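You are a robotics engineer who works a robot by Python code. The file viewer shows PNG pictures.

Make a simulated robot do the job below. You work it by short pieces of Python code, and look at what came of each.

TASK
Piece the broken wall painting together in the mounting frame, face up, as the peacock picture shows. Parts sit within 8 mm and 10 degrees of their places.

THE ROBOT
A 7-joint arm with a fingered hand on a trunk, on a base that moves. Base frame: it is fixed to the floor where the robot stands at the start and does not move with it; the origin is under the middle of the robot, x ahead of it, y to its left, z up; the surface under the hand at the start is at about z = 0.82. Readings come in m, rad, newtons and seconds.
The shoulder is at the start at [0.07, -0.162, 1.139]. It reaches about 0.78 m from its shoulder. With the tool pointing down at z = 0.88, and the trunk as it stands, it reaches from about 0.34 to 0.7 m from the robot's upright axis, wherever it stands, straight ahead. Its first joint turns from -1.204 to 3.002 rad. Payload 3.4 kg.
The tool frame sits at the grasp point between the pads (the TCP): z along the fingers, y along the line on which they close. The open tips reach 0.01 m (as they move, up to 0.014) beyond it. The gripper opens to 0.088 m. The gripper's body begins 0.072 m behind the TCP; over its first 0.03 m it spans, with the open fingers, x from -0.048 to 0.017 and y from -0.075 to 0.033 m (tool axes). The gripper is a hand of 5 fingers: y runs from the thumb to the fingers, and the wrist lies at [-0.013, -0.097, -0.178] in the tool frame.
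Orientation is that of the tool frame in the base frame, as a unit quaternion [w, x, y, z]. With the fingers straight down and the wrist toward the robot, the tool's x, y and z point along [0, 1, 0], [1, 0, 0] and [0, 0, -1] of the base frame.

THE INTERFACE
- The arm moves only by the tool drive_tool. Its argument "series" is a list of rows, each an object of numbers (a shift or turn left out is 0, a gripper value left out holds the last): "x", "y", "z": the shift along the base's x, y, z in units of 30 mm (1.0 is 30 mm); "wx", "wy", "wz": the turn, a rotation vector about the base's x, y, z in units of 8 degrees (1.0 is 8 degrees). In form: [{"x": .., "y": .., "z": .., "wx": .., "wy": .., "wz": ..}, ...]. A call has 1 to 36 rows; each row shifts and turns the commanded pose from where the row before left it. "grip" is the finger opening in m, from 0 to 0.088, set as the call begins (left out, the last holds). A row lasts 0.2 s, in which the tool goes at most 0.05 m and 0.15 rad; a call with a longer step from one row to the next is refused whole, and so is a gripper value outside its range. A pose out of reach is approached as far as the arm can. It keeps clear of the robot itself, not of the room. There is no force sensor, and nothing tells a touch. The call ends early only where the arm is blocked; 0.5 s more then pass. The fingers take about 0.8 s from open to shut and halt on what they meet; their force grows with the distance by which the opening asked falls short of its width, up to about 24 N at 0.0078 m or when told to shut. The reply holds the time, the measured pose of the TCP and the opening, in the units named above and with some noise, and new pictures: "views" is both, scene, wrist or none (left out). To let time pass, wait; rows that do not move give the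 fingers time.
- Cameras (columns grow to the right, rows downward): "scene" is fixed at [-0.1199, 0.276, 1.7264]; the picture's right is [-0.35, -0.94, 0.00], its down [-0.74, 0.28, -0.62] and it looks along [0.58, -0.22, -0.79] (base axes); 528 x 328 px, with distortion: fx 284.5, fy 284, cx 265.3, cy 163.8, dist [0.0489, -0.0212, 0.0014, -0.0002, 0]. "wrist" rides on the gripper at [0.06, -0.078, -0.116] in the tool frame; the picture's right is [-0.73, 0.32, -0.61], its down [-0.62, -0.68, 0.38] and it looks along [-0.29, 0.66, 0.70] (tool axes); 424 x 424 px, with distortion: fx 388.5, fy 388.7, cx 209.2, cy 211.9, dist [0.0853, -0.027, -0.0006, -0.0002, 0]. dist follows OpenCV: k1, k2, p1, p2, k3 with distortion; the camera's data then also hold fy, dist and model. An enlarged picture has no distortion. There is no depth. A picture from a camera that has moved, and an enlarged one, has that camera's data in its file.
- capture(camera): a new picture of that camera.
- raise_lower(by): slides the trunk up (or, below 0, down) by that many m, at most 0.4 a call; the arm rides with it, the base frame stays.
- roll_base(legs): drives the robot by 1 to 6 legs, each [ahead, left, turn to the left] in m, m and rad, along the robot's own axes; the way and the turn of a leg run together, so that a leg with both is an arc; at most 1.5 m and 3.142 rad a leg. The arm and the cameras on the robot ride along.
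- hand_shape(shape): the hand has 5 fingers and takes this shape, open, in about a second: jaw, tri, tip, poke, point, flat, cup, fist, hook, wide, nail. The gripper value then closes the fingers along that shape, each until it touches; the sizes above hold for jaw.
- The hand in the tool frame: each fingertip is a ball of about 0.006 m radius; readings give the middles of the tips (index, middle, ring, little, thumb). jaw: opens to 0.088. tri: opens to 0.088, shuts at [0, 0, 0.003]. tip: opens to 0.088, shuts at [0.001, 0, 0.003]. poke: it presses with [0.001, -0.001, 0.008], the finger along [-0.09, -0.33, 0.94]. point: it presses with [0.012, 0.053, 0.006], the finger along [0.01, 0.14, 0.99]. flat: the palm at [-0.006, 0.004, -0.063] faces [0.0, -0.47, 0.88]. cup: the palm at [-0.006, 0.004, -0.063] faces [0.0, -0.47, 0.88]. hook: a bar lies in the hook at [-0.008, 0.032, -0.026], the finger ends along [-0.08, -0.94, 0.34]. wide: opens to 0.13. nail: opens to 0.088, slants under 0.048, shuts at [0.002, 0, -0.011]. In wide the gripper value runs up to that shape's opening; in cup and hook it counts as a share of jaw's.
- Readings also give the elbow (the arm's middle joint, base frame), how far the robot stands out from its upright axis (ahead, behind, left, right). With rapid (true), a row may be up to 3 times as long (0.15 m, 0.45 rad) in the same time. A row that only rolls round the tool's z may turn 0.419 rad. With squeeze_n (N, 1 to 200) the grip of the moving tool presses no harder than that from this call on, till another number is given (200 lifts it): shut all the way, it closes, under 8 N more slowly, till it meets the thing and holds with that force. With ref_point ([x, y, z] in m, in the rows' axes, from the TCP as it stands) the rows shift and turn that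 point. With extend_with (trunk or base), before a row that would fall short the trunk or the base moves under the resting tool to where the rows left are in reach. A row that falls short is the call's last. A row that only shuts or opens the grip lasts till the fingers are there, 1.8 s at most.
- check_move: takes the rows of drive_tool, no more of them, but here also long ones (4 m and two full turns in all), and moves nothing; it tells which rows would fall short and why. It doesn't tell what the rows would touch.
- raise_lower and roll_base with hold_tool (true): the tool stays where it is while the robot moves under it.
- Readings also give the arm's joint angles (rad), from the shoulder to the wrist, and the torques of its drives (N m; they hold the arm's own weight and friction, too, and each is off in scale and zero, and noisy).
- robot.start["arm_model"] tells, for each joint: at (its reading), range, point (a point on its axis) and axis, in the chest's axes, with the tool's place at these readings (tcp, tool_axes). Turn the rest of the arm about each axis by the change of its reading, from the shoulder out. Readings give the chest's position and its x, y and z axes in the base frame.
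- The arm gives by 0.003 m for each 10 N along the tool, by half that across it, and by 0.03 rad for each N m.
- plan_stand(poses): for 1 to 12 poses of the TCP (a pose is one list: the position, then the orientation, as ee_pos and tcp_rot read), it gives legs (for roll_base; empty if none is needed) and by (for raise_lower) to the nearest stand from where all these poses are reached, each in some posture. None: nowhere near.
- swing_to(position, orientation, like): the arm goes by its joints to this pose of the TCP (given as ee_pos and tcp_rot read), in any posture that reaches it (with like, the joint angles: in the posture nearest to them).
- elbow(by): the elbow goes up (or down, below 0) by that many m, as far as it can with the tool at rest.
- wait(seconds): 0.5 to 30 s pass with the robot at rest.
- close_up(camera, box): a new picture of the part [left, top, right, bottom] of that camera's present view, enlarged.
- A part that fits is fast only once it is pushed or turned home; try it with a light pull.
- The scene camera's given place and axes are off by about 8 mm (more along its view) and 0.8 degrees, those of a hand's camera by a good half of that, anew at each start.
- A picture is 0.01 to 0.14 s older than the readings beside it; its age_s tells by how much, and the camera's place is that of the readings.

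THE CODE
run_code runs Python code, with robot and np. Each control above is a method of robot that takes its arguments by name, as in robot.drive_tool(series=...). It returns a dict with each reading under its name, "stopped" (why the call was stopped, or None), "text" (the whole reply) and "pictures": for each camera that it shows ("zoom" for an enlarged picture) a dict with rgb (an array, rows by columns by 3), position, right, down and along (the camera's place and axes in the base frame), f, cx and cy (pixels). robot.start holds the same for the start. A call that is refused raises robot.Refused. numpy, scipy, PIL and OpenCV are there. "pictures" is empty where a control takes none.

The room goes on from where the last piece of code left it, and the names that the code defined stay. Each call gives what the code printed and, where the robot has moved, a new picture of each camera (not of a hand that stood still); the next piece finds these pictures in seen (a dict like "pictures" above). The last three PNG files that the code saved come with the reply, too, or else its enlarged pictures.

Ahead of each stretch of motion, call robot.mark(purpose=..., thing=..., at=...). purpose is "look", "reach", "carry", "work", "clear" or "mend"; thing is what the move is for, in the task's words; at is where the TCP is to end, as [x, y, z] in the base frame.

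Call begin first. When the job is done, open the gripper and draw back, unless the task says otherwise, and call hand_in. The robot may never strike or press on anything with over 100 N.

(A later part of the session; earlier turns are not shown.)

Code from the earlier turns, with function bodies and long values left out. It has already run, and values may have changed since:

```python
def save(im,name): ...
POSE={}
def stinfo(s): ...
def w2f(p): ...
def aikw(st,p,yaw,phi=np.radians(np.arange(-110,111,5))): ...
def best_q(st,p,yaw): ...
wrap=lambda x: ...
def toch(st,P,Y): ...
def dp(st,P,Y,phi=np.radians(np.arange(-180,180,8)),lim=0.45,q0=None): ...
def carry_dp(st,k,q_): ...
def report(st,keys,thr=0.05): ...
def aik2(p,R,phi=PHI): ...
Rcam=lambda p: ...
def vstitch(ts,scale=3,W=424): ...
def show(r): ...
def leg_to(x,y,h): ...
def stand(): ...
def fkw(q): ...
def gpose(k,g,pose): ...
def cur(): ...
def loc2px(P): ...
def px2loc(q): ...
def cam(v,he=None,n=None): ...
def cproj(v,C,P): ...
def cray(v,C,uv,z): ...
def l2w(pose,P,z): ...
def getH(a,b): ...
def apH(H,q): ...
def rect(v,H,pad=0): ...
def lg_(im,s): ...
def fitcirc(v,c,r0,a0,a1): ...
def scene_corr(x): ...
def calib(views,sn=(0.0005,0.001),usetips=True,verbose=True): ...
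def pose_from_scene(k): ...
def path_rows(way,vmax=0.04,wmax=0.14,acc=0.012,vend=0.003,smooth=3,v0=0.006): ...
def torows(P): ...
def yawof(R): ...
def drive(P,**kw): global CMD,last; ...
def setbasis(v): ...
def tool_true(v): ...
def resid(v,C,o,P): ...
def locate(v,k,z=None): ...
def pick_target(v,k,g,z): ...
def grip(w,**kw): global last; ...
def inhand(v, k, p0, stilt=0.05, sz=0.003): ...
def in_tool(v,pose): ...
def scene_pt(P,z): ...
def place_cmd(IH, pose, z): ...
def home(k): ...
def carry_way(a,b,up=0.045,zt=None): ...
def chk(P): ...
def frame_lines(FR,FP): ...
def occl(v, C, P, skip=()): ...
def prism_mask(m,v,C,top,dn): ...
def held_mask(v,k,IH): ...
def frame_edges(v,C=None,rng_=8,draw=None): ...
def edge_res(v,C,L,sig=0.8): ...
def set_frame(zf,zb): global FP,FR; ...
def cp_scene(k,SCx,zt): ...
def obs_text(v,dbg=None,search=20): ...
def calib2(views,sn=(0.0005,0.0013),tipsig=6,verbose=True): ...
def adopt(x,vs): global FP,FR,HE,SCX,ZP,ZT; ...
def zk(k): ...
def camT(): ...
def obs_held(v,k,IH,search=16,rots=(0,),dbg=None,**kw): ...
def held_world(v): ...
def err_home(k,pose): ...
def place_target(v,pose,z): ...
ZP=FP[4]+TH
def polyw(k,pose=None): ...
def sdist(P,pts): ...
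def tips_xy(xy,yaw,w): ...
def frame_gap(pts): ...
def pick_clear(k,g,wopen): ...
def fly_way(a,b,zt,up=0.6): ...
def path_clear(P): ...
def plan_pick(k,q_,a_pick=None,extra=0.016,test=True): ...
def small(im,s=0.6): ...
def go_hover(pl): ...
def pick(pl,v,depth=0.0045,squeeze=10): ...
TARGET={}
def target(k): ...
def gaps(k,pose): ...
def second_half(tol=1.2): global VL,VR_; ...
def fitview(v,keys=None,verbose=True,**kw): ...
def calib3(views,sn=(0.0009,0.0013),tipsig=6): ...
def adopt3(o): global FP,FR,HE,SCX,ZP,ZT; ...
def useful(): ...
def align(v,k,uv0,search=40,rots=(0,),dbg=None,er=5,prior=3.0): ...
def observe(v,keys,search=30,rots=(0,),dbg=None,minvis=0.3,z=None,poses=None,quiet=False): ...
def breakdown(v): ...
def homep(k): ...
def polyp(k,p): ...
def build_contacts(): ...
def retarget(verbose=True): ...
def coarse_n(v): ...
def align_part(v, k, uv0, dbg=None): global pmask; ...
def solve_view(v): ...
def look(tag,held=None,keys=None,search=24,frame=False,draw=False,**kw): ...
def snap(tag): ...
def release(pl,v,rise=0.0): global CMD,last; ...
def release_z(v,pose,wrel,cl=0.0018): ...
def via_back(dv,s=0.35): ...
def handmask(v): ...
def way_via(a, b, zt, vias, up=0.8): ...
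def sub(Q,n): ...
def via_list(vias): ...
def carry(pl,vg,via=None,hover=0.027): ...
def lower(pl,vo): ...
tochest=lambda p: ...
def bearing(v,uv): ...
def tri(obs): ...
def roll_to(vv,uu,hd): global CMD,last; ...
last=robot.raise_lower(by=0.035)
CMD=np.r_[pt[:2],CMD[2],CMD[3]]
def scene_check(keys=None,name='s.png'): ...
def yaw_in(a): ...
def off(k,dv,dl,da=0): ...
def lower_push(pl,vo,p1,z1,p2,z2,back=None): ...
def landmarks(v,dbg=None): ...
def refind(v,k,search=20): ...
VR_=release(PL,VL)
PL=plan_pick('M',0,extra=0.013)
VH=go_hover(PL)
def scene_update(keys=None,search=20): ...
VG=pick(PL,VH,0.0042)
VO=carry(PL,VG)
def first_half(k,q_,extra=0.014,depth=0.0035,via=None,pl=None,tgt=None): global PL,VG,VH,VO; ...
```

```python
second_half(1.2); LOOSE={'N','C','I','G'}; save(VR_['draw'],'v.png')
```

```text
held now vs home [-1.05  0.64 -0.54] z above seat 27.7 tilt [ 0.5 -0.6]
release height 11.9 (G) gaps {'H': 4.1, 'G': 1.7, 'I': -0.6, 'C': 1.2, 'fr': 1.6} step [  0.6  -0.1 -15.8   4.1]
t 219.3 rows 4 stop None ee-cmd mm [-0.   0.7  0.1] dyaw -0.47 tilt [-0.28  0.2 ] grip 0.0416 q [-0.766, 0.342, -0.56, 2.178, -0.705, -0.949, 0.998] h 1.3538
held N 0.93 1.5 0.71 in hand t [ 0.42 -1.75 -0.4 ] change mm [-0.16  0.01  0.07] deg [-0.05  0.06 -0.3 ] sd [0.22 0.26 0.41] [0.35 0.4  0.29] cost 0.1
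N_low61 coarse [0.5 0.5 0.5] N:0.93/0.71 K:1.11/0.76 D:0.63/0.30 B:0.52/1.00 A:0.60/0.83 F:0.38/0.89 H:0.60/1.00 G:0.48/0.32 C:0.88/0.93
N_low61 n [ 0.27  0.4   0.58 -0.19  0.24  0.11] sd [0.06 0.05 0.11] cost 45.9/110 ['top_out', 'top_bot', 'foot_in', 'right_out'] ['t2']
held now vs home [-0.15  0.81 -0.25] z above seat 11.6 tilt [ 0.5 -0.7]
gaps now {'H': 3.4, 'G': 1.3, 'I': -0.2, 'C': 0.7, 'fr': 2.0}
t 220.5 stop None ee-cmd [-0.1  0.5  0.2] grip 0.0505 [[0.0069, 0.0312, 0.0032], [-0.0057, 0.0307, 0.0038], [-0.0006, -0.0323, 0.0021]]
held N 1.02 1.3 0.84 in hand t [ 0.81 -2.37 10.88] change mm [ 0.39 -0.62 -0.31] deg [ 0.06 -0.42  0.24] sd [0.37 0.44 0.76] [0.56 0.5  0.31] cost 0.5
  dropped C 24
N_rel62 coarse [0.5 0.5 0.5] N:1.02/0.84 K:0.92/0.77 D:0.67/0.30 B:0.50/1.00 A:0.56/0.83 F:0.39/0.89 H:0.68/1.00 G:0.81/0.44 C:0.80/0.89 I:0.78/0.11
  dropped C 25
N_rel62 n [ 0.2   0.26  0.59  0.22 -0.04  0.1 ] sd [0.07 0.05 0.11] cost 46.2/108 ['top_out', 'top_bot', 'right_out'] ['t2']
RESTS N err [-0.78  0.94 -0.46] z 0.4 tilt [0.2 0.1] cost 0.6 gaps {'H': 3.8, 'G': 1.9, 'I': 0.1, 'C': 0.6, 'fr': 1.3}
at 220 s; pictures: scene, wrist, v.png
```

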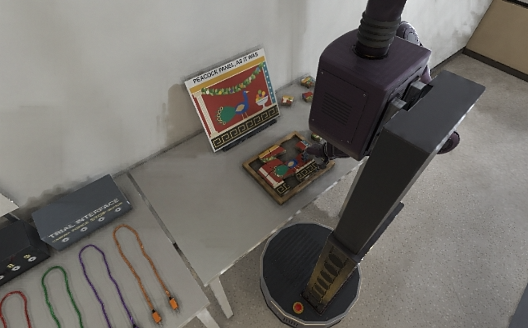

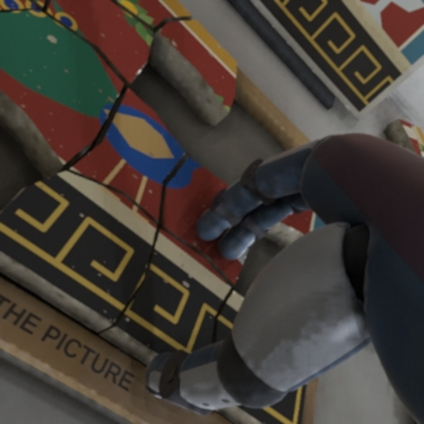

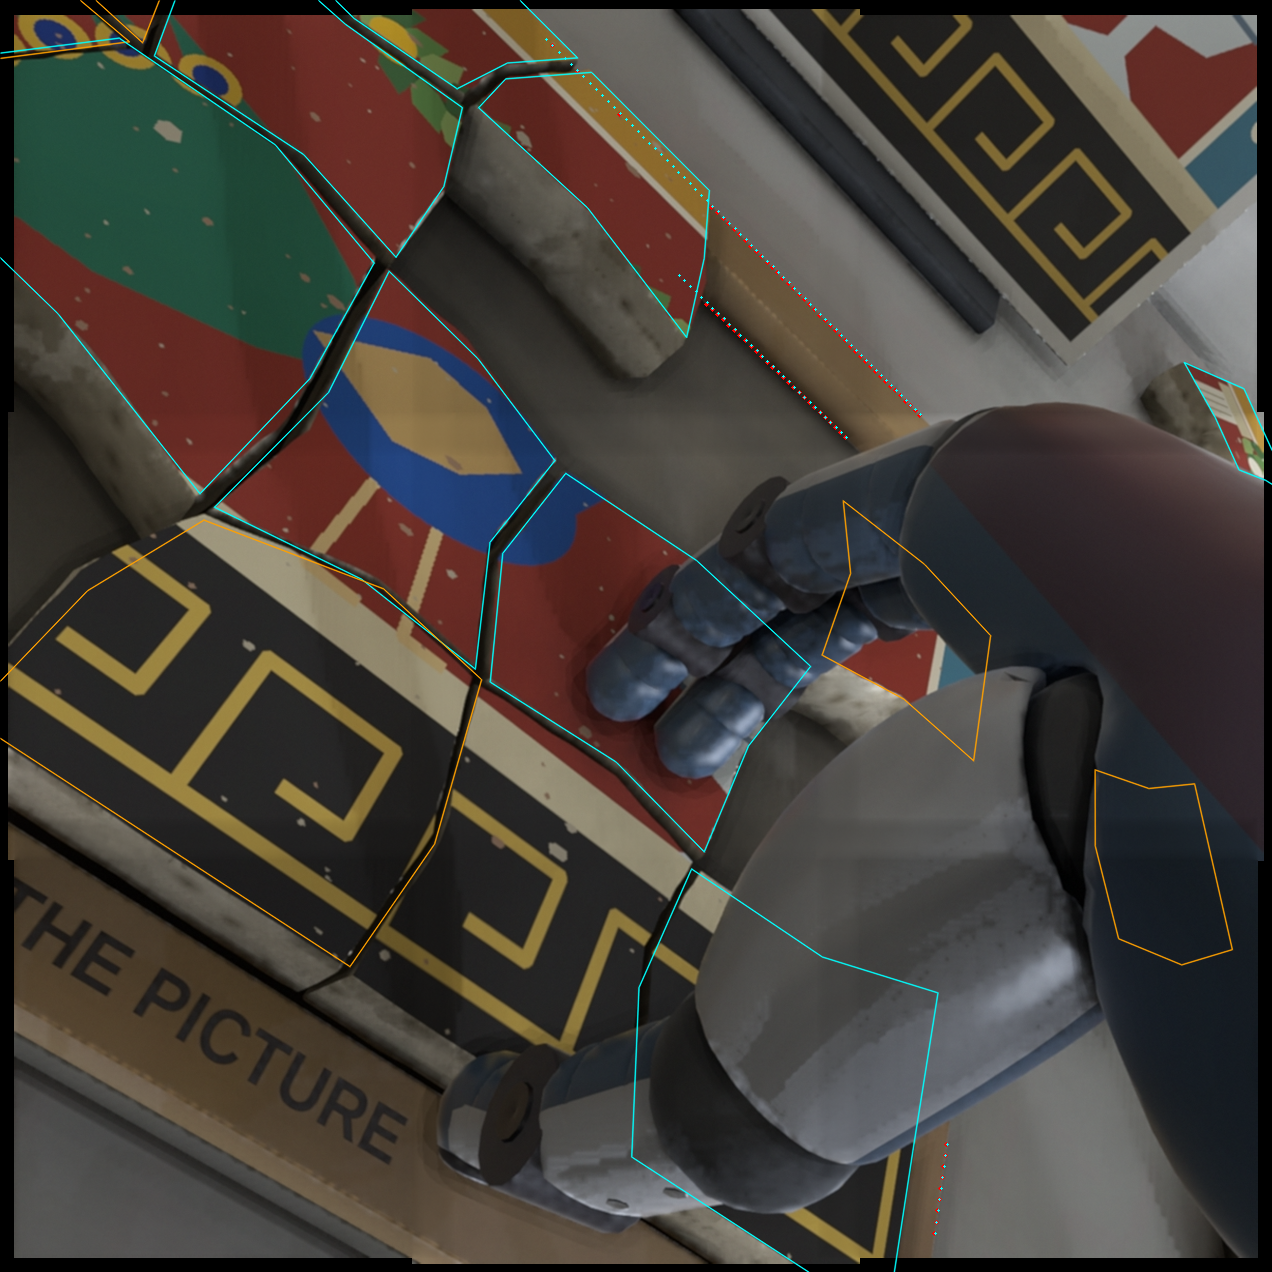

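```python
first_half('O',0); second_half(1.2); LOOSE={'O','C','M','F'}
```

```text
O 0 yaw pick -0 place -15 (chest) w 49.6 tip room ('L', np.float64(75.0)) wall,board [0.228 0.182] [0.228 0.168] rows 15 18
  check: None
t 224.7 rows 15 stop None ee-cmd mm [ 0.2 -0.5 -1.5] dyaw -0.73 tilt [-0.25  0.03] grip 0.0633 q [-0.443, 1.309, -0.456, 1.494, 0.26, -0.058, 1.089] h 1.355
O_hover63 coarse [-0.5  1.   0. ] J:0.74/0.93 L:0.51/1.00 O:0.97/0.89
O_hover63 n [-0.27  0.68 -0.06 -0.61 -0.81  0.33] sd [0.21 0.16 0.2 ] cost 5.7/39 [] []
moved vs map [ 0.05 -0.03 -0.81] cost 0.5
F[-1.1, 0.7, 0.6] d0.2 r0.25 c3 t0.3 | H[-0.6, 0.2, 0.5] d0.0 r0.38 c1 t0.1 | G[-0.7, -0.4, 0.3] d0.1 r0.25 c3 t0.1
I[-1.1, 1.4, 0.2] d0.3 r0.59 c4 t0.3 | E[1.3, 1.2, 0.4] d0.0 r0.31 c2 t0.4 | C[-0.2, 0.3, -0.5] d1.6 r0.47 c3 t0.1
D[1.0, 0.9, 0.6] d0.0 r0.28 c2 t0.2 | B[1.4, 0.2, -0.2] d0.1 r0.23 c2 t0.0 | A[-0.2, -0.7, 1.5] d0.1 r0.19 c1 t0.2
S[-0.5, -1.3, 0.4] d0.3 r0.37 c1 t0.2 | M[-0.8, -0.6, -0.8] d0.4 r0.55 c0 t0.2 | T[-1.6, -0.4, 0.3] d0.2 r0.43 c1 t0.1
N[-0.8, 1.1, -0.4] d0.2 r0.65 c0 t0.1
target [-0.51  0.11  0.01] {'F': 1.5, 'H': 3.5, 'C': 1.1, 'M': 1.5, 'T': 2.3, 'fr': 1.9}
step [  0.2  -0.5 -29.9  10.5]
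t 226.0 rows 5 stop None ee-cmd mm [-0.4  1.1 -0.2] dyaw -0.60 tilt [-0.19  0.12] grip 0.0633 q [-0.271, 1.234, -0.628, 1.367, 0.251, -0.003, 1.054] h 1.355
t 227.6 stop None ee-cmd [-0.5  1.  -0.3] grip 0.046 [[0.0079, 0.0286, 0.0034], [-0.0071, 0.0289, 0.0033], [0.0005, -0.0299, 0.0029]]
held O 0.84 0.9 0.65 in hand t [ 0.27  0.01 -0.26] change mm [ 0.28 -0.58  0.24] deg [-0.13 -0.09 -0.58] sd [0.19 0.24 0.36] [0.31 0.26 0.18] cost 0.8
O_grip64 coarse [0. 0. 0.] O:0.84/0.65 J:0.72/1.00 L:0.52/1.00
O_grip64 n [-0.22  0.05  0.21 -0.    0.66 -0.56] sd [0.38 0.26 0.27] cost 3.1/28 [] []
top z vs table pieces 0.5 tip depth [np.float64(3.7), np.float64(3.6), np.float64(3.2)]
wall,board [0.228 0.168]
t 232.4 rows 18 stop None ee-cmd mm [ 0.6  0.2 -0.3] dyaw -0.18 tilt [-0.35  0.29] grip 0.0458 q [-0.475, 0.197, -0.991, 2.053, -0.895, -1.405, 1.255] h 1.3541
held O 0.88 0.8 0.68 in hand t [ 0.16 -0.31  0.44] change mm [-0.11 -0.32  0.7 ] deg [ 0.76 -0.54 -0.44] sd [0.18 0.22 0.34] [0.33 0.28 0.19] cost 2.7
O_over65 coarse [ 0.5 -0.5  0.5] O:0.88/0.68 K:0.92/0.43 D:0.56/1.00 B:0.56/0.58 S:0.50/1.00 A:0.37/0.89 T:0.69/1.00 F:0.59/0.32 H:0.41/0.14 M:0.85/0.91 N:0.93/0.41 I:0.92/0.55
O_over65 n [ 0.21 -0.25  0.65 -1.   -1.04 -1.33] sd [0.06 0.06 0.08] cost 45.4/149 ['top_in', 'top_out', 'top_bot', 'foot_in', 'left_in', 'left_out', 'right_bot'] ['t1']
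held now vs home [-0.48 -0.25  0.21] z above seat 26.8 tilt [0.8 0.5]
held now vs home [-0.48 -0.25  0.21] z above seat 26.8 tilt [0.8 0.5]
release height 11.5 (F) gaps {'F': 1.5, 'H': 3.5, 'C': 1.1, 'M': 1.5, 'T': 2.3, 'fr': 1.9} step [ -0.1   0.3 -15.4  -3.5]
t 233.4 rows 4 stop None ee-cmd mm [ 0.1  0.  -0.3] dyaw -0.47 tilt [-0.19  0.31] grip 0.0458 q [-0.469, 0.192, -0.979, 1.991, -0.895, -1.367, 1.299] h 1.3541
held O 0.86 0.8 0.67 in hand t [-0.15 -0.15  0.8 ] change mm [-0.32  0.16  0.36] deg [ 0.02 -0.2  -0.63] sd [0.17 0.21 0.32] [0.31 0.27 0.18] cost 1.1
O_low66 coarse [ 1.  -0.5  0.5] O:0.86/0.67 D:0.56/1.00 B:0.58/0.69 S:0.58/1.00 A:0.43/0.89 T:0.79/1.00 F:0.64/0.37 H:0.40/0.11 M:0.83/0.89 N:1.02/0.54 I:1.01/0.35
O_low66 n [ 0.98 -0.08  0.47 -1.48 -0.08 -1.11] sd [0.07 0.08 0.09] cost 50.2/128 ['top_in', 'top_bot', 'foot_in', 'foot_out', 'left_in', 'left_out'] []
held now vs home [ 0.16 -0.33  0.32] z above seat 10.9 tilt [0.7 0.6]
gaps now {'F': 0.7, 'H': 2.7, 'C': 1.0, 'M': 1.9, 'T': 2.2, 'fr': 2.7}
t 234.6 stop None ee-cmd [-0.  -0.3 -1.6] grip 0.0543 [[0.0068, 0.0324, 0.0038], [-0.0073, 0.0339, 0.0029], [-0.0002, -0.0346, 0.0019]]
held O 0.95 0.7 0.79 in hand t [-0.04 -1.11 11.19] change mm [ 0.11 -0.96 -0.55] deg [-0.15 -0.47  0.5 ] sd [0.22 0.26 0.45] [0.41 0.3  0.17] cost 0.6
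  dropped F 38
O_rel67 coarse [ 1.  -0.5  0. ] O:0.95/0.79 D:0.57/1.00 B:0.69/0.70 S:0.57/1.00 A:0.40/0.89 T:0.82/1.00 F:0.97/0.50 H:0.45/0.12 M:0.84/0.82 N:0.99/0.55 I:1.00/0.34
  dropped F 38
O_rel67 n [ 1.13 -0.07  0.04 -1.02 -0.03 -1.39] sd [0.08 0.08 0.09] cost 50.2/115 ['top_in', 'top_bot', 'foot_out', 'left_in', 'left_out'] []
RESTS O err [-0.88  0.06 -0.16] z -0.3 tilt [-0.   0.1] cost 1.4 gaps {'F': 1.8, 'H': 3.7, 'C': 0.9, 'M': 1.4, 'T': 2.6, 'fr': 1.4}
at 235 s; pictures: scene, wrist, s.png, v.png
```

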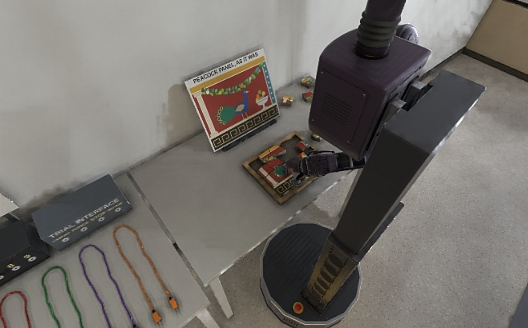

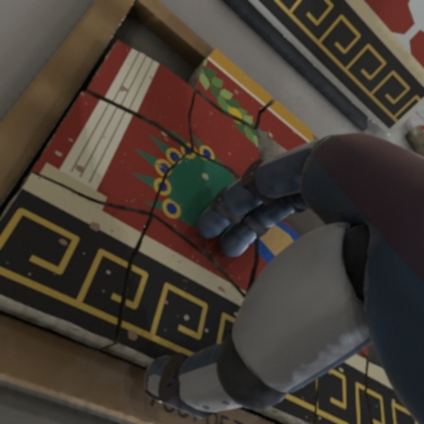

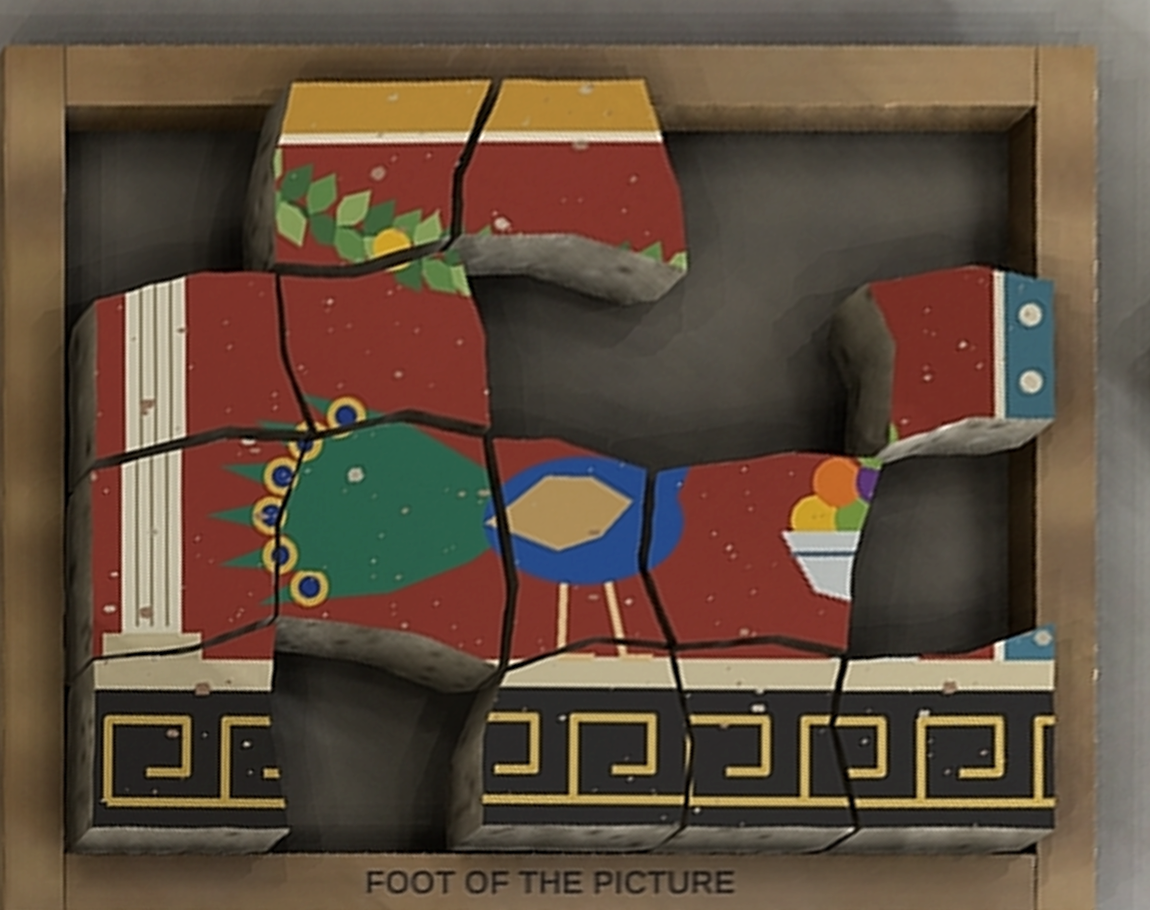

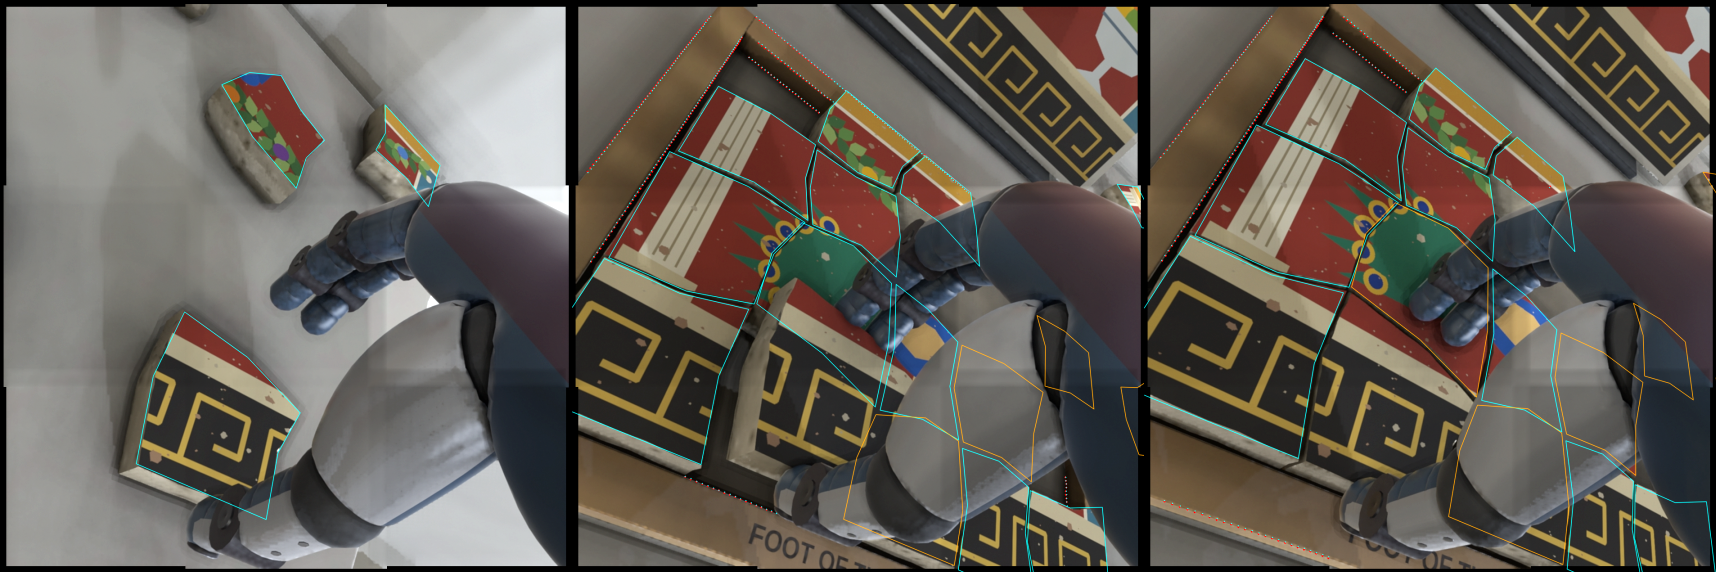

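```python
def plan_via(k,q_,vin,vout,extra=.014,zt=None):
    pl=plan_pick(k,q_,extra=extra,test=False); hov=pl['P'][-1]; g=pl['g']; xy2,a2=gpose(k,g,home(k)); ov=np.r_[xy2,ZP+.026,pl['a2']]
    if vin: pl['P']=path_rows(way_via(CMD,hov,zt or ZP+.040,vin))
    dn=hov-[0,0,.03,0]; P2=path_rows(way_via(dn,ov,ZP+.042,vout) if vout else fly_way(dn,ov,ZP+.042))
    res=chk(np.vstack([sub(pl['P'],17),sub(P2,17),ov-[0,0,.028,0]])); pl['ok']=res is None
    print('in',len(pl['P'])-1,path_clear(pl['P']),'out',len(P2)-1,path_clear(P2),res); return pl
print(w2f(POSE['K'][:2]))
VK=[(0.05,.26,.25),(0.4,.13,.21),(0.95,.08,-.06)]
pl=plan_via('K',90,[(0.1,-.05,-.02),(0.7,.12,.23),(0.97,.26,.255)],VK)
```

```text
[0.2908 0.2561]
K 90 yaw pick 31 place 84 (chest) w 48.0 tip room ('L', np.float64(47.4)) wall,board [ 0.039 -0.008] [ 0.039 -0.017] rows 17 16
in 18 [0.039 0.033] out 17 [0.039 0.022] None
at 235 s; pictures: scene, wrist
```

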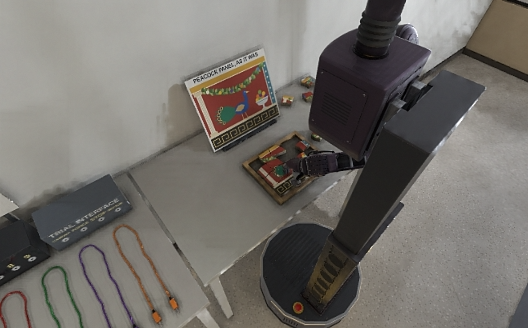

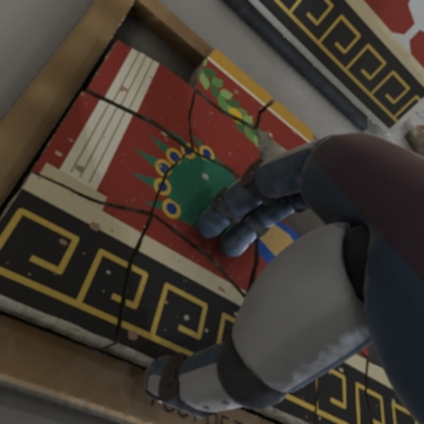

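```python
VK=[(0.03,.26,.26),(0.3,.11,.24),(0.95,.07,-.06)]
pl=plan_via('K',90,[(0.1,-.05,-.02),(0.7,.11,.24),(0.97,.26,.26)],VK)
first_half('K',90,pl=pl,via=via_list(VK)); second_half(1.2); LOOSE={'K','S','D'}
```

```text
K 90 yaw pick 31 place 84 (chest) w 48.0 tip room ('L', np.float64(47.4)) wall,board [ 0.039 -0.008] [ 0.039 -0.017] rows 17 16
in 18 [0.039 0.038] out 18 [0.039 0.035] None
t 239.5 rows 18 stop None ee-cmd mm [-0.5 -0.2 -0.8] dyaw -0.48 tilt [-0.36 -0.01] grip 0.0621 q [0.59, 0.852, -0.958, 1.007, 1.682, -0.579, -0.845] h 1.355
K_hover68 coarse [-0.5 -0.5  0.5] K:0.67/0.89
K_hover68 n [-0.19 -0.47  0.22  0.22  0.18 -0.26] sd [0.27 0.21 0.3 ] cost 3.0/17 [] []
moved vs map [0.01 0.02 1.41] cost 2.8
F[-0.9, 0.6, 0.3] d0.1 r0.26 c3 t0.3 | H[-0.6, 0.2, 0.5] d0.0 r0.38 c1 t0.1 | G[-0.7, -0.4, 0.3] d0.2 r0.26 c3 t0.1
I[-1.1, 1.4, 0.2] d0.2 r0.59 c4 t0.3 | E[1.3, 1.2, 0.4] d0.0 r0.31 c2 t0.4 | C[-0.2, 0.3, -0.5] d0.2 r0.47 c3 t0.1
D[1.0, 0.9, 0.6] d0.0 r0.28 c2 t0.2 | B[1.4, 0.2, -0.2] d0.0 r0.23 c1 t0.1 | A[-0.2, -0.7, 1.5] d0.0 r0.19 c1 t0.2
S[-0.5, -1.3, 0.4] d0.2 r0.36 c1 t0.2 | M[-0.9, -0.5, -0.7] d0.2 r0.56 c0 t0.1 | T[-1.5, -0.4, 0.3] d0.1 r0.44 c1 t0.1
N[-0.8, 1.1, -0.4] d0.2 r0.65 c0 t0.1 | O[-1.2, -0.0, -0.1] d0.3 r0.65 c0 t0.1
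target [-0.37  0.46  0.81] {'D': 0.3, 'A': 5.5, 'S': 1.5, 'fr': 0.6}
step [  0.4   0.6 -30.4  10.7]
t 240.7 rows 5 stop None ee-cmd mm [ 0.  -0.6 -0.2] dyaw -0.73 tilt [-0.47  0.02] grip 0.0621 q [0.581, 0.738, -0.888, 0.805, 1.763, -0.606, -1.061] h 1.355
t 242.1 stop None ee-cmd [ 0.2 -1.1 -0.2] grip 0.0428 [[0.0064, 0.0281, 0.0039], [-0.0076, 0.0274, 0.0032], [-0.0002, -0.0288, 0.0029]]
held K 0.81 1.3 0.65 in hand t [ 0.29 -1.21 -0.28] change mm [ 0.29 -1.34  0.22] deg [-0.19 -0.56  0.14] sd [0.29 0.35 0.54] [0.4  0.28 0.21] cost 1.9
K_grip69 coarse [0. 0. 0.] K:0.81/0.65
K_grip69 n [0. 0. 0. 0. 0. 0.] sd [1.1 1.1 1.1] cost 0.0/6 [] []
top z vs table pieces -0.2 tip depth [np.float64(4.2), np.float64(3.5), np.float64(3.2)]
wall,board [0.039 0.035]
t 246.0 rows 18 stop None ee-cmd mm [-0.8 -0.3 -0.1] dyaw -0.45 tilt [-0.11 -0.02] grip 0.0418 q [0.492, 0.473, -1.239, 1.744, 0.887, -0.885, -0.449] h 1.3548
held K 0.63 0.9 0.63 in hand t [ 0.52 -1.23 -0.09] change mm [ 0.23 -0.02  0.18] deg [-0.36  0.4  -0.7 ] sd [0.21 0.26 0.39] [0.36 0.26 0.17] cost 1.7
  dropped S 48
K_over70 coarse [0.5 0.  1. ] K:0.63/0.63 D:0.55/0.44 S:0.74/0.98 A:0.30/0.35 T:0.50/0.19
  dropped S 37
K_over70 n [ 0.22 -0.32  1.35  0.02  0.44  0.21] sd [0.16 0.19 0.27] cost 5.9/41 ['left_out'] []
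held now vs home [-0.8   0.04  1.08] z above seat 28.1 tilt [ 0.3 -0.5]
held now vs home [-0.8   0.04  1.08] z above seat 28.1 tilt [ 0.3 -0.5]
release height 11.5 (D) gaps {'D': 0.3, 'A': 5.5, 'S': 1.5, 'fr': 0.6} step [  0.3   0.5 -16.6  -4.7]
t 247.9 rows 5 stop None ee-cmd mm [-1.2  1.1 -0.6] dyaw -0.43 tilt [-0.23 -0.04] grip 0.0418 q [0.48, 0.454, -1.25, 1.676, 0.895, -0.84, -0.49] h 1.3547
held K 0.61 0.9 0.63 in hand t [ 0.53 -1.25 -0.1 ] change mm [ 0.   -0.02 -0.01] deg [ 0.03 -0.07  0.1 ] sd [0.2  0.25 0.37] [0.33 0.24 0.16] cost 1.3
K_low71 coarse [1.  0.  0.5] K:0.61/0.63 D:0.68/0.39 S:0.50/0.95 A:0.27/0.41 T:0.54/0.24
K_low71 n [ 0.54 -0.07  0.68 -0.24 -0.64  1.15] sd [0.13 0.17 0.23] cost 8.7/52 ['left_out'] []
held now vs home [0.03 1.12 0.85] z above seat 10.7 tilt [ 0.2 -0.5]
gaps now {'D': 1.0, 'A': 6.1, 'S': 2.0, 'fr': -0.1}
t 249.3 stop None ee-cmd [-1.2  1.3 -0.2] grip 0.0524 [[0.008, 0.0326, 0.0028], [-0.0071, 0.0317, 0.0022], [-0.0006, -0.0329, 0.0033]]
held K 0.64 0.7 0.79 in hand t [ 0.18 -1.61 11.25] change mm [-0.34 -0.36  0.68] deg [ 0.03 -0.13  0.16] sd [0.25 0.31 0.52] [0.38 0.25 0.15] cost 0.7
K_rel72 coarse [1.  0.5 0.5] K:0.64/0.79 D:0.69/0.29 S:0.49/0.89 A:0.26/0.40 T:0.51/0.23
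K_rel72 n [ 0.59  0.29  0.71 -0.14 -0.98  1.6 ] sd [0.13 0.17 0.24] cost 12.2/52 ['left_out'] []
RESTS K err [0.27 0.87 0.75] z -0.5 tilt [ 0.2 -0.1] cost 1.6 gaps {'D': 0.8, 'A': 6.2, 'S': 2.3, 'fr': 0.2}
at 249 s; pictures: scene, wrist, s.png, v.png
```

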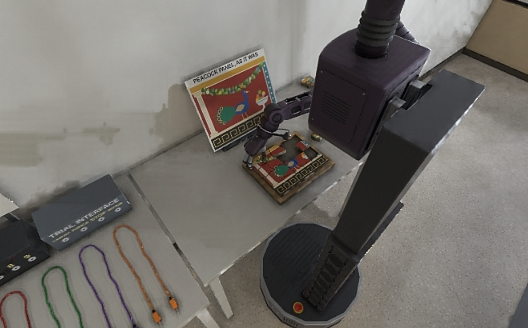

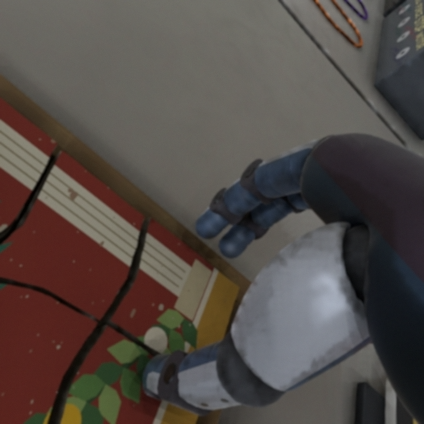

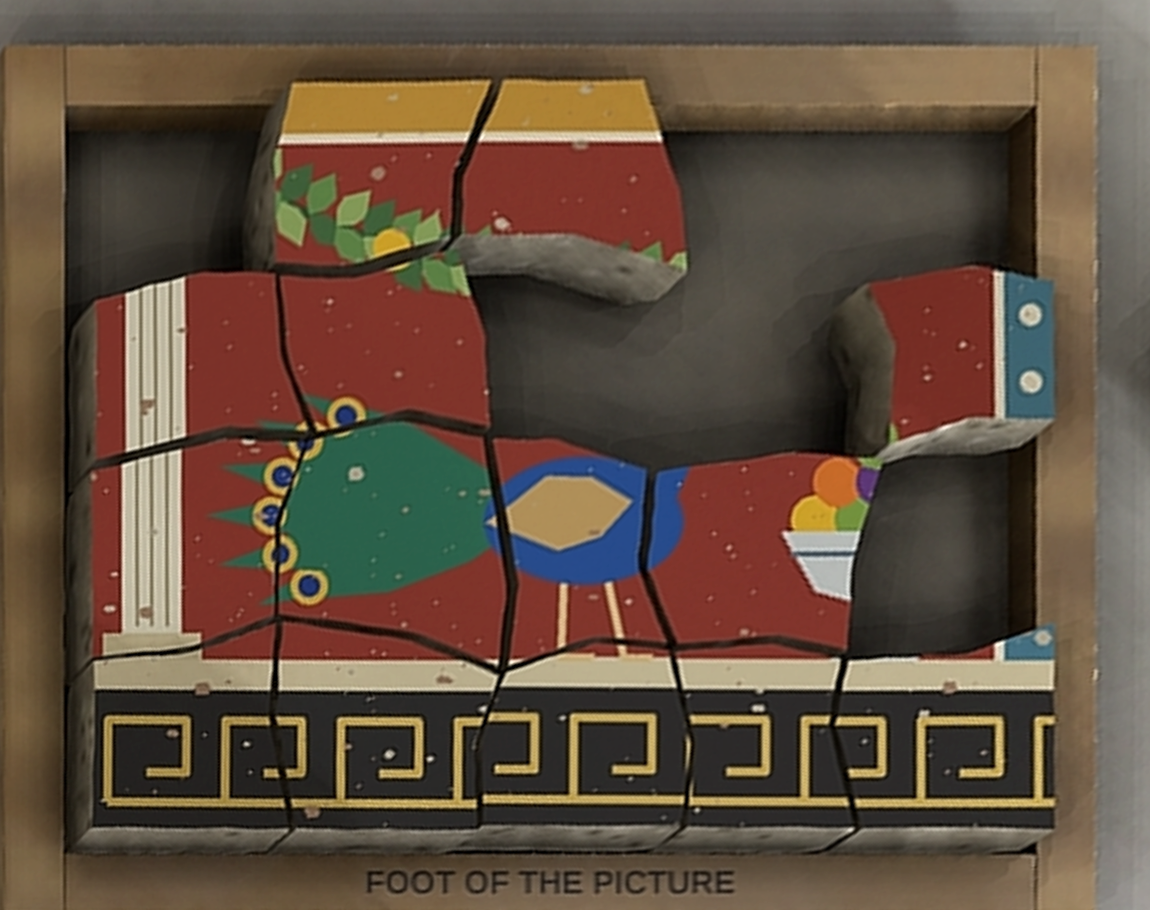

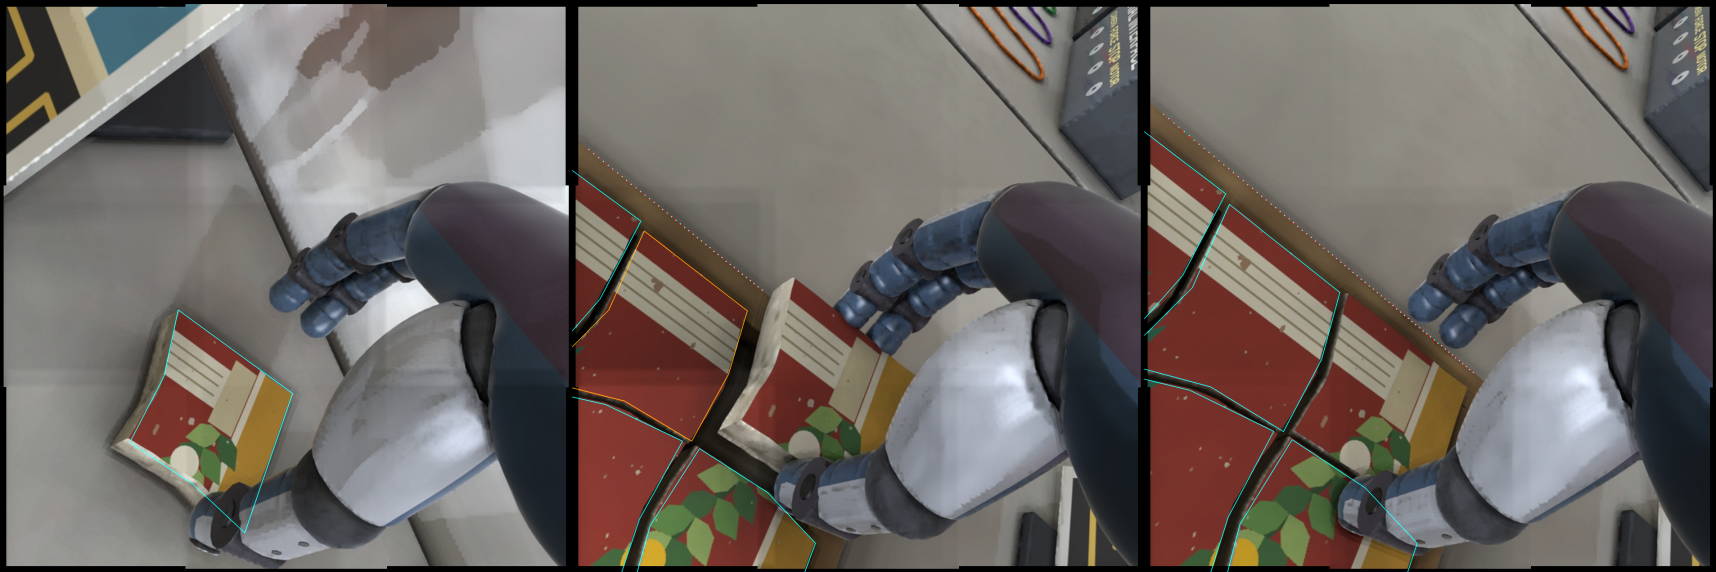

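```python
first_half('Q',180,depth=0.004,extra=0.013); second_half(1.4); LOOSE={'Q'}
```

```text
Q 180 yaw pick 101 place 171 (chest) w 53.1 tip room ('frame', np.float64(17.1)) wall,board [0.247 0.136] [0.168 0.101] rows 13 14
  check: None
t 252.4 rows 13 stop None ee-cmd mm [-0.6 -0.7 -0.5] dyaw -0.62 tilt [0.22 0.07] grip 0.0665 q [0.332, 1.19, -1.152, 1.679, 1.857, -0.805, -1.742] h 1.3556
Q_hover73 coarse [ 0.5 -0.5  0. ] Q:0.47/0.89 A:0.34/1.00 E:0.54/0.27 T:0.93/1.00 F:0.45/1.00 H:0.62/1.00 G:0.36/1.00 M:0.91/0.44 N:1.02/0.88 C:0.92/0.76 O:1.10/0.65 I:0.88/0.99
Q_hover73 n [ 0.57 -0.04  0.06 -0.99  0.88  0.19] sd [0.12 0.15 0.14] cost 44.8/144 ['foot_in', 'right_in', 'right_out'] []
moved vs map [0.07 0.19 1.62] cost 1.5
F[-0.9, 0.6, 0.3] d0.2 r0.26 c3 t0.3 | H[-0.6, 0.2, 0.5] d0.0 r0.38 c1 t0.1 | G[-0.7, -0.4, 0.3] d0.1 r0.25 c3 t0.1
I[-1.1, 1.4, 0.2] d0.1 r0.59 c4 t0.3 | E[1.3, 1.2, 0.4] d0.0 r0.31 c2 t0.5 | C[-0.2, 0.3, -0.5] d0.2 r0.47 c3 t0.1
D[1.0, 0.9, 0.6] d0.0 r0.28 c2 t0.2 | B[1.4, 0.3, -0.1] d0.0 r0.23 c1 t0.1 | A[-0.2, -0.7, 1.5] d0.0 r0.19 c1 t0.2
S[-0.8, -1.4, -0.0] d0.2 r0.37 c0 t0.2 | M[-0.8, -0.5, -0.7] d0.2 r0.56 c0 t0.1 | T[-1.5, -0.4, 0.3] d0.1 r0.42 c1 t0.1
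N[-0.8, 1.1, -0.4] d0.1 r0.65 c1 t0.1 | O[-1.2, -0.0, -0.0] d0.2 r0.65 c0 t0.1 | K[0.4, 0.8, 0.7] d0.1 r0.53 c4 t0.4
target [-0.23 -0.05 -0.38] {'E': 1.8, 'B': 2.3, 'fr': 2.4}
step [ -0.3   0.5 -30.9  12.7]
t 253.8 rows 5 stop None ee-cmd mm [-0.1  1.7  0.3] dyaw -0.37 tilt [0. 0.] grip 0.0665 q [0.347, 1.115, -1.203, 1.559, 1.887, -0.796, -1.834] h 1.3542
t 255.4 stop None ee-cmd [-0.1  1.5  0.3] grip 0.0508 [[0.0066, 0.0295, 0.0029], [-0.0063, 0.0296, 0.003], [0.0005, -0.0327, 0.0036]]
held Q 0.44 1.0 0.67 in hand t [ 0.22 -1.71 -0.72] change mm [ 0.21 -1.14  0.28] deg [-0.19 -0.24 -0.11] sd [0.16 0.24 0.37] [0.27 0.28 0.17] cost 1.0
Q_grip74 coarse [ 1.  -1.   0.5] Q:0.44/0.67 K:0.90/1.00 D:0.57/0.84 B:0.47/0.12 S:0.90/1.00 A:0.36/1.00 E:0.52/0.39 T:0.96/0.96 F:0.46/1.00 H:0.60/1.00 G:0.34/1.00 N:0.67/0.33 C:0.75/0.20 I:0.77/0.44
Q_grip74 n [ 0.23  0.17 -0.15 -0.22  0.55 -0.9 ] sd [0.17 0.21 0.15] cost 51.4/155 ['left_out', 'right_in', 'right_out'] []
top z vs table pieces -0.2 tip depth [np.float64(3.6), np.float64(3.7), np.float64(4.3)]
wall,board [0.169 0.102]
t 258.5 rows 14 stop None ee-cmd mm [-0.1 -0.1 -1.3] dyaw -0.70 tilt [ 0.27 -0.21] grip 0.0508 q [0.998, 0.555, -1.796, 1.525, 1.689, -1.307, -2.065] h 1.3535
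held Q 0.55 1.3 0.68 in hand t [ 0.17 -1.57 -0.5 ] change mm [-0.05  0.13  0.22] deg [ 0.11 -0.26  0.32] sd [0.16 0.24 0.37] [0.33 0.43 0.25] cost 1.1
  dropped S 23
Q_over75 coarse [ 1.   0.5 -0.5] Q:0.55/0.68 K:0.60/0.18 D:0.46/0.43 S:0.83/0.48 E:0.50/1.00 G:0.46/0.63 N:1.06/1.00 C:0.86/0.23 I:0.93/1.00
  dropped S 25
Q_over75 n [ 0.95  0.39 -0.18 -0.37  0.31  0.26] sd [0.08 0.11 0.12] cost 17.1/91 ['top_in', 'top_out', 'foot_out', 'right_out'] []
held now vs home [ 0.61  0.04 -1.35] z above seat 26.1 tilt [-0.  -0.2]
held now vs home [ 0.61  0.04 -1.35] z above seat 26.1 tilt [-0.  -0.2]
release height 0.2 (floor) gaps {'E': 1.8, 'B': 2.3, 'fr': 2.4} step [ -0.8  -0.4 -25.9  17. ]
t 260.2 rows 6 stop None ee-cmd mm [ 0.1  0.8 -1.6] dyaw -0.78 tilt [ 0.02 -0.16] grip 0.0508 q [1.03, 0.49, -1.937, 1.422, 1.765, -1.204, -2.147] h 1.3534
held Q 0.57 1.5 0.67 in hand t [ 0.11 -1.54 -0.46] change mm [-0.06  0.03  0.04] deg [ 0.02 -0.14 -0.03] sd [0.16 0.24 0.37] [0.32 0.41 0.24] cost 0.1
Q_low76 coarse [1.5 1.  0.5] Q:0.57/0.67 D:0.45/0.47 B:0.58/0.22 E:0.53/1.00 G:0.45/0.61 N:1.12/1.00 C:1.01/0.29 I:0.92/1.00
Q_low76 n [ 0.88  0.89 -0.19 -0.61  0.02  1.63] sd [0.08 0.08 0.1 ] cost 29.3/93 ['top_in', 'top_out', 'foot_out', 'right_in', 'right_out'] []
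held now vs home [-0.    0.78 -0.24] z above seat 0.0 tilt [ 0.1 -0.3]
gaps now {'E': 2.6, 'B': 1.5, 'fr': 2.3}
t 261.2 stop None ee-cmd [ 0.3  1.  -0.7] grip 0.0604 [[0.0081, 0.0348, 0.0025], [-0.0064, 0.0352, 0.0026], [-0.0008, -0.0362, 0.0027]]
held Q 0.71 1.4 0.76 in hand t [ 0.06 -1.66  0.71] change mm [-0.05 -0.12  1.14] deg [ 0.16 -1.15 -0.2 ] sd [0.24 0.37 0.59] [0.43 0.44 0.25] cost 0.4
Q_rel77 coarse [1.5 0.5 0.5] Q:0.71/0.76 D:0.43/0.46 B:0.51/0.22 E:0.54/1.00 G:0.47/0.59 N:1.10/1.00 C:1.01/0.28 I:0.93/1.00
Q_rel77 n [ 0.9   0.41  0.07 -0.52 -0.16  1.34] sd [0.07 0.08 0.1 ] cost 22.6/93 ['top_in', 'top_out', 'foot_out', 'right_in', 'right_out'] []
RESTS Q err [0.44 0.18 0.32] z -0.6 tilt [ 0.  -0.9] cost 5.3 gaps {'E': 1.8, 'B': 2.2, 'fr': 1.8}
at 261 s; pictures: scene, wrist, s.png, v.png
```

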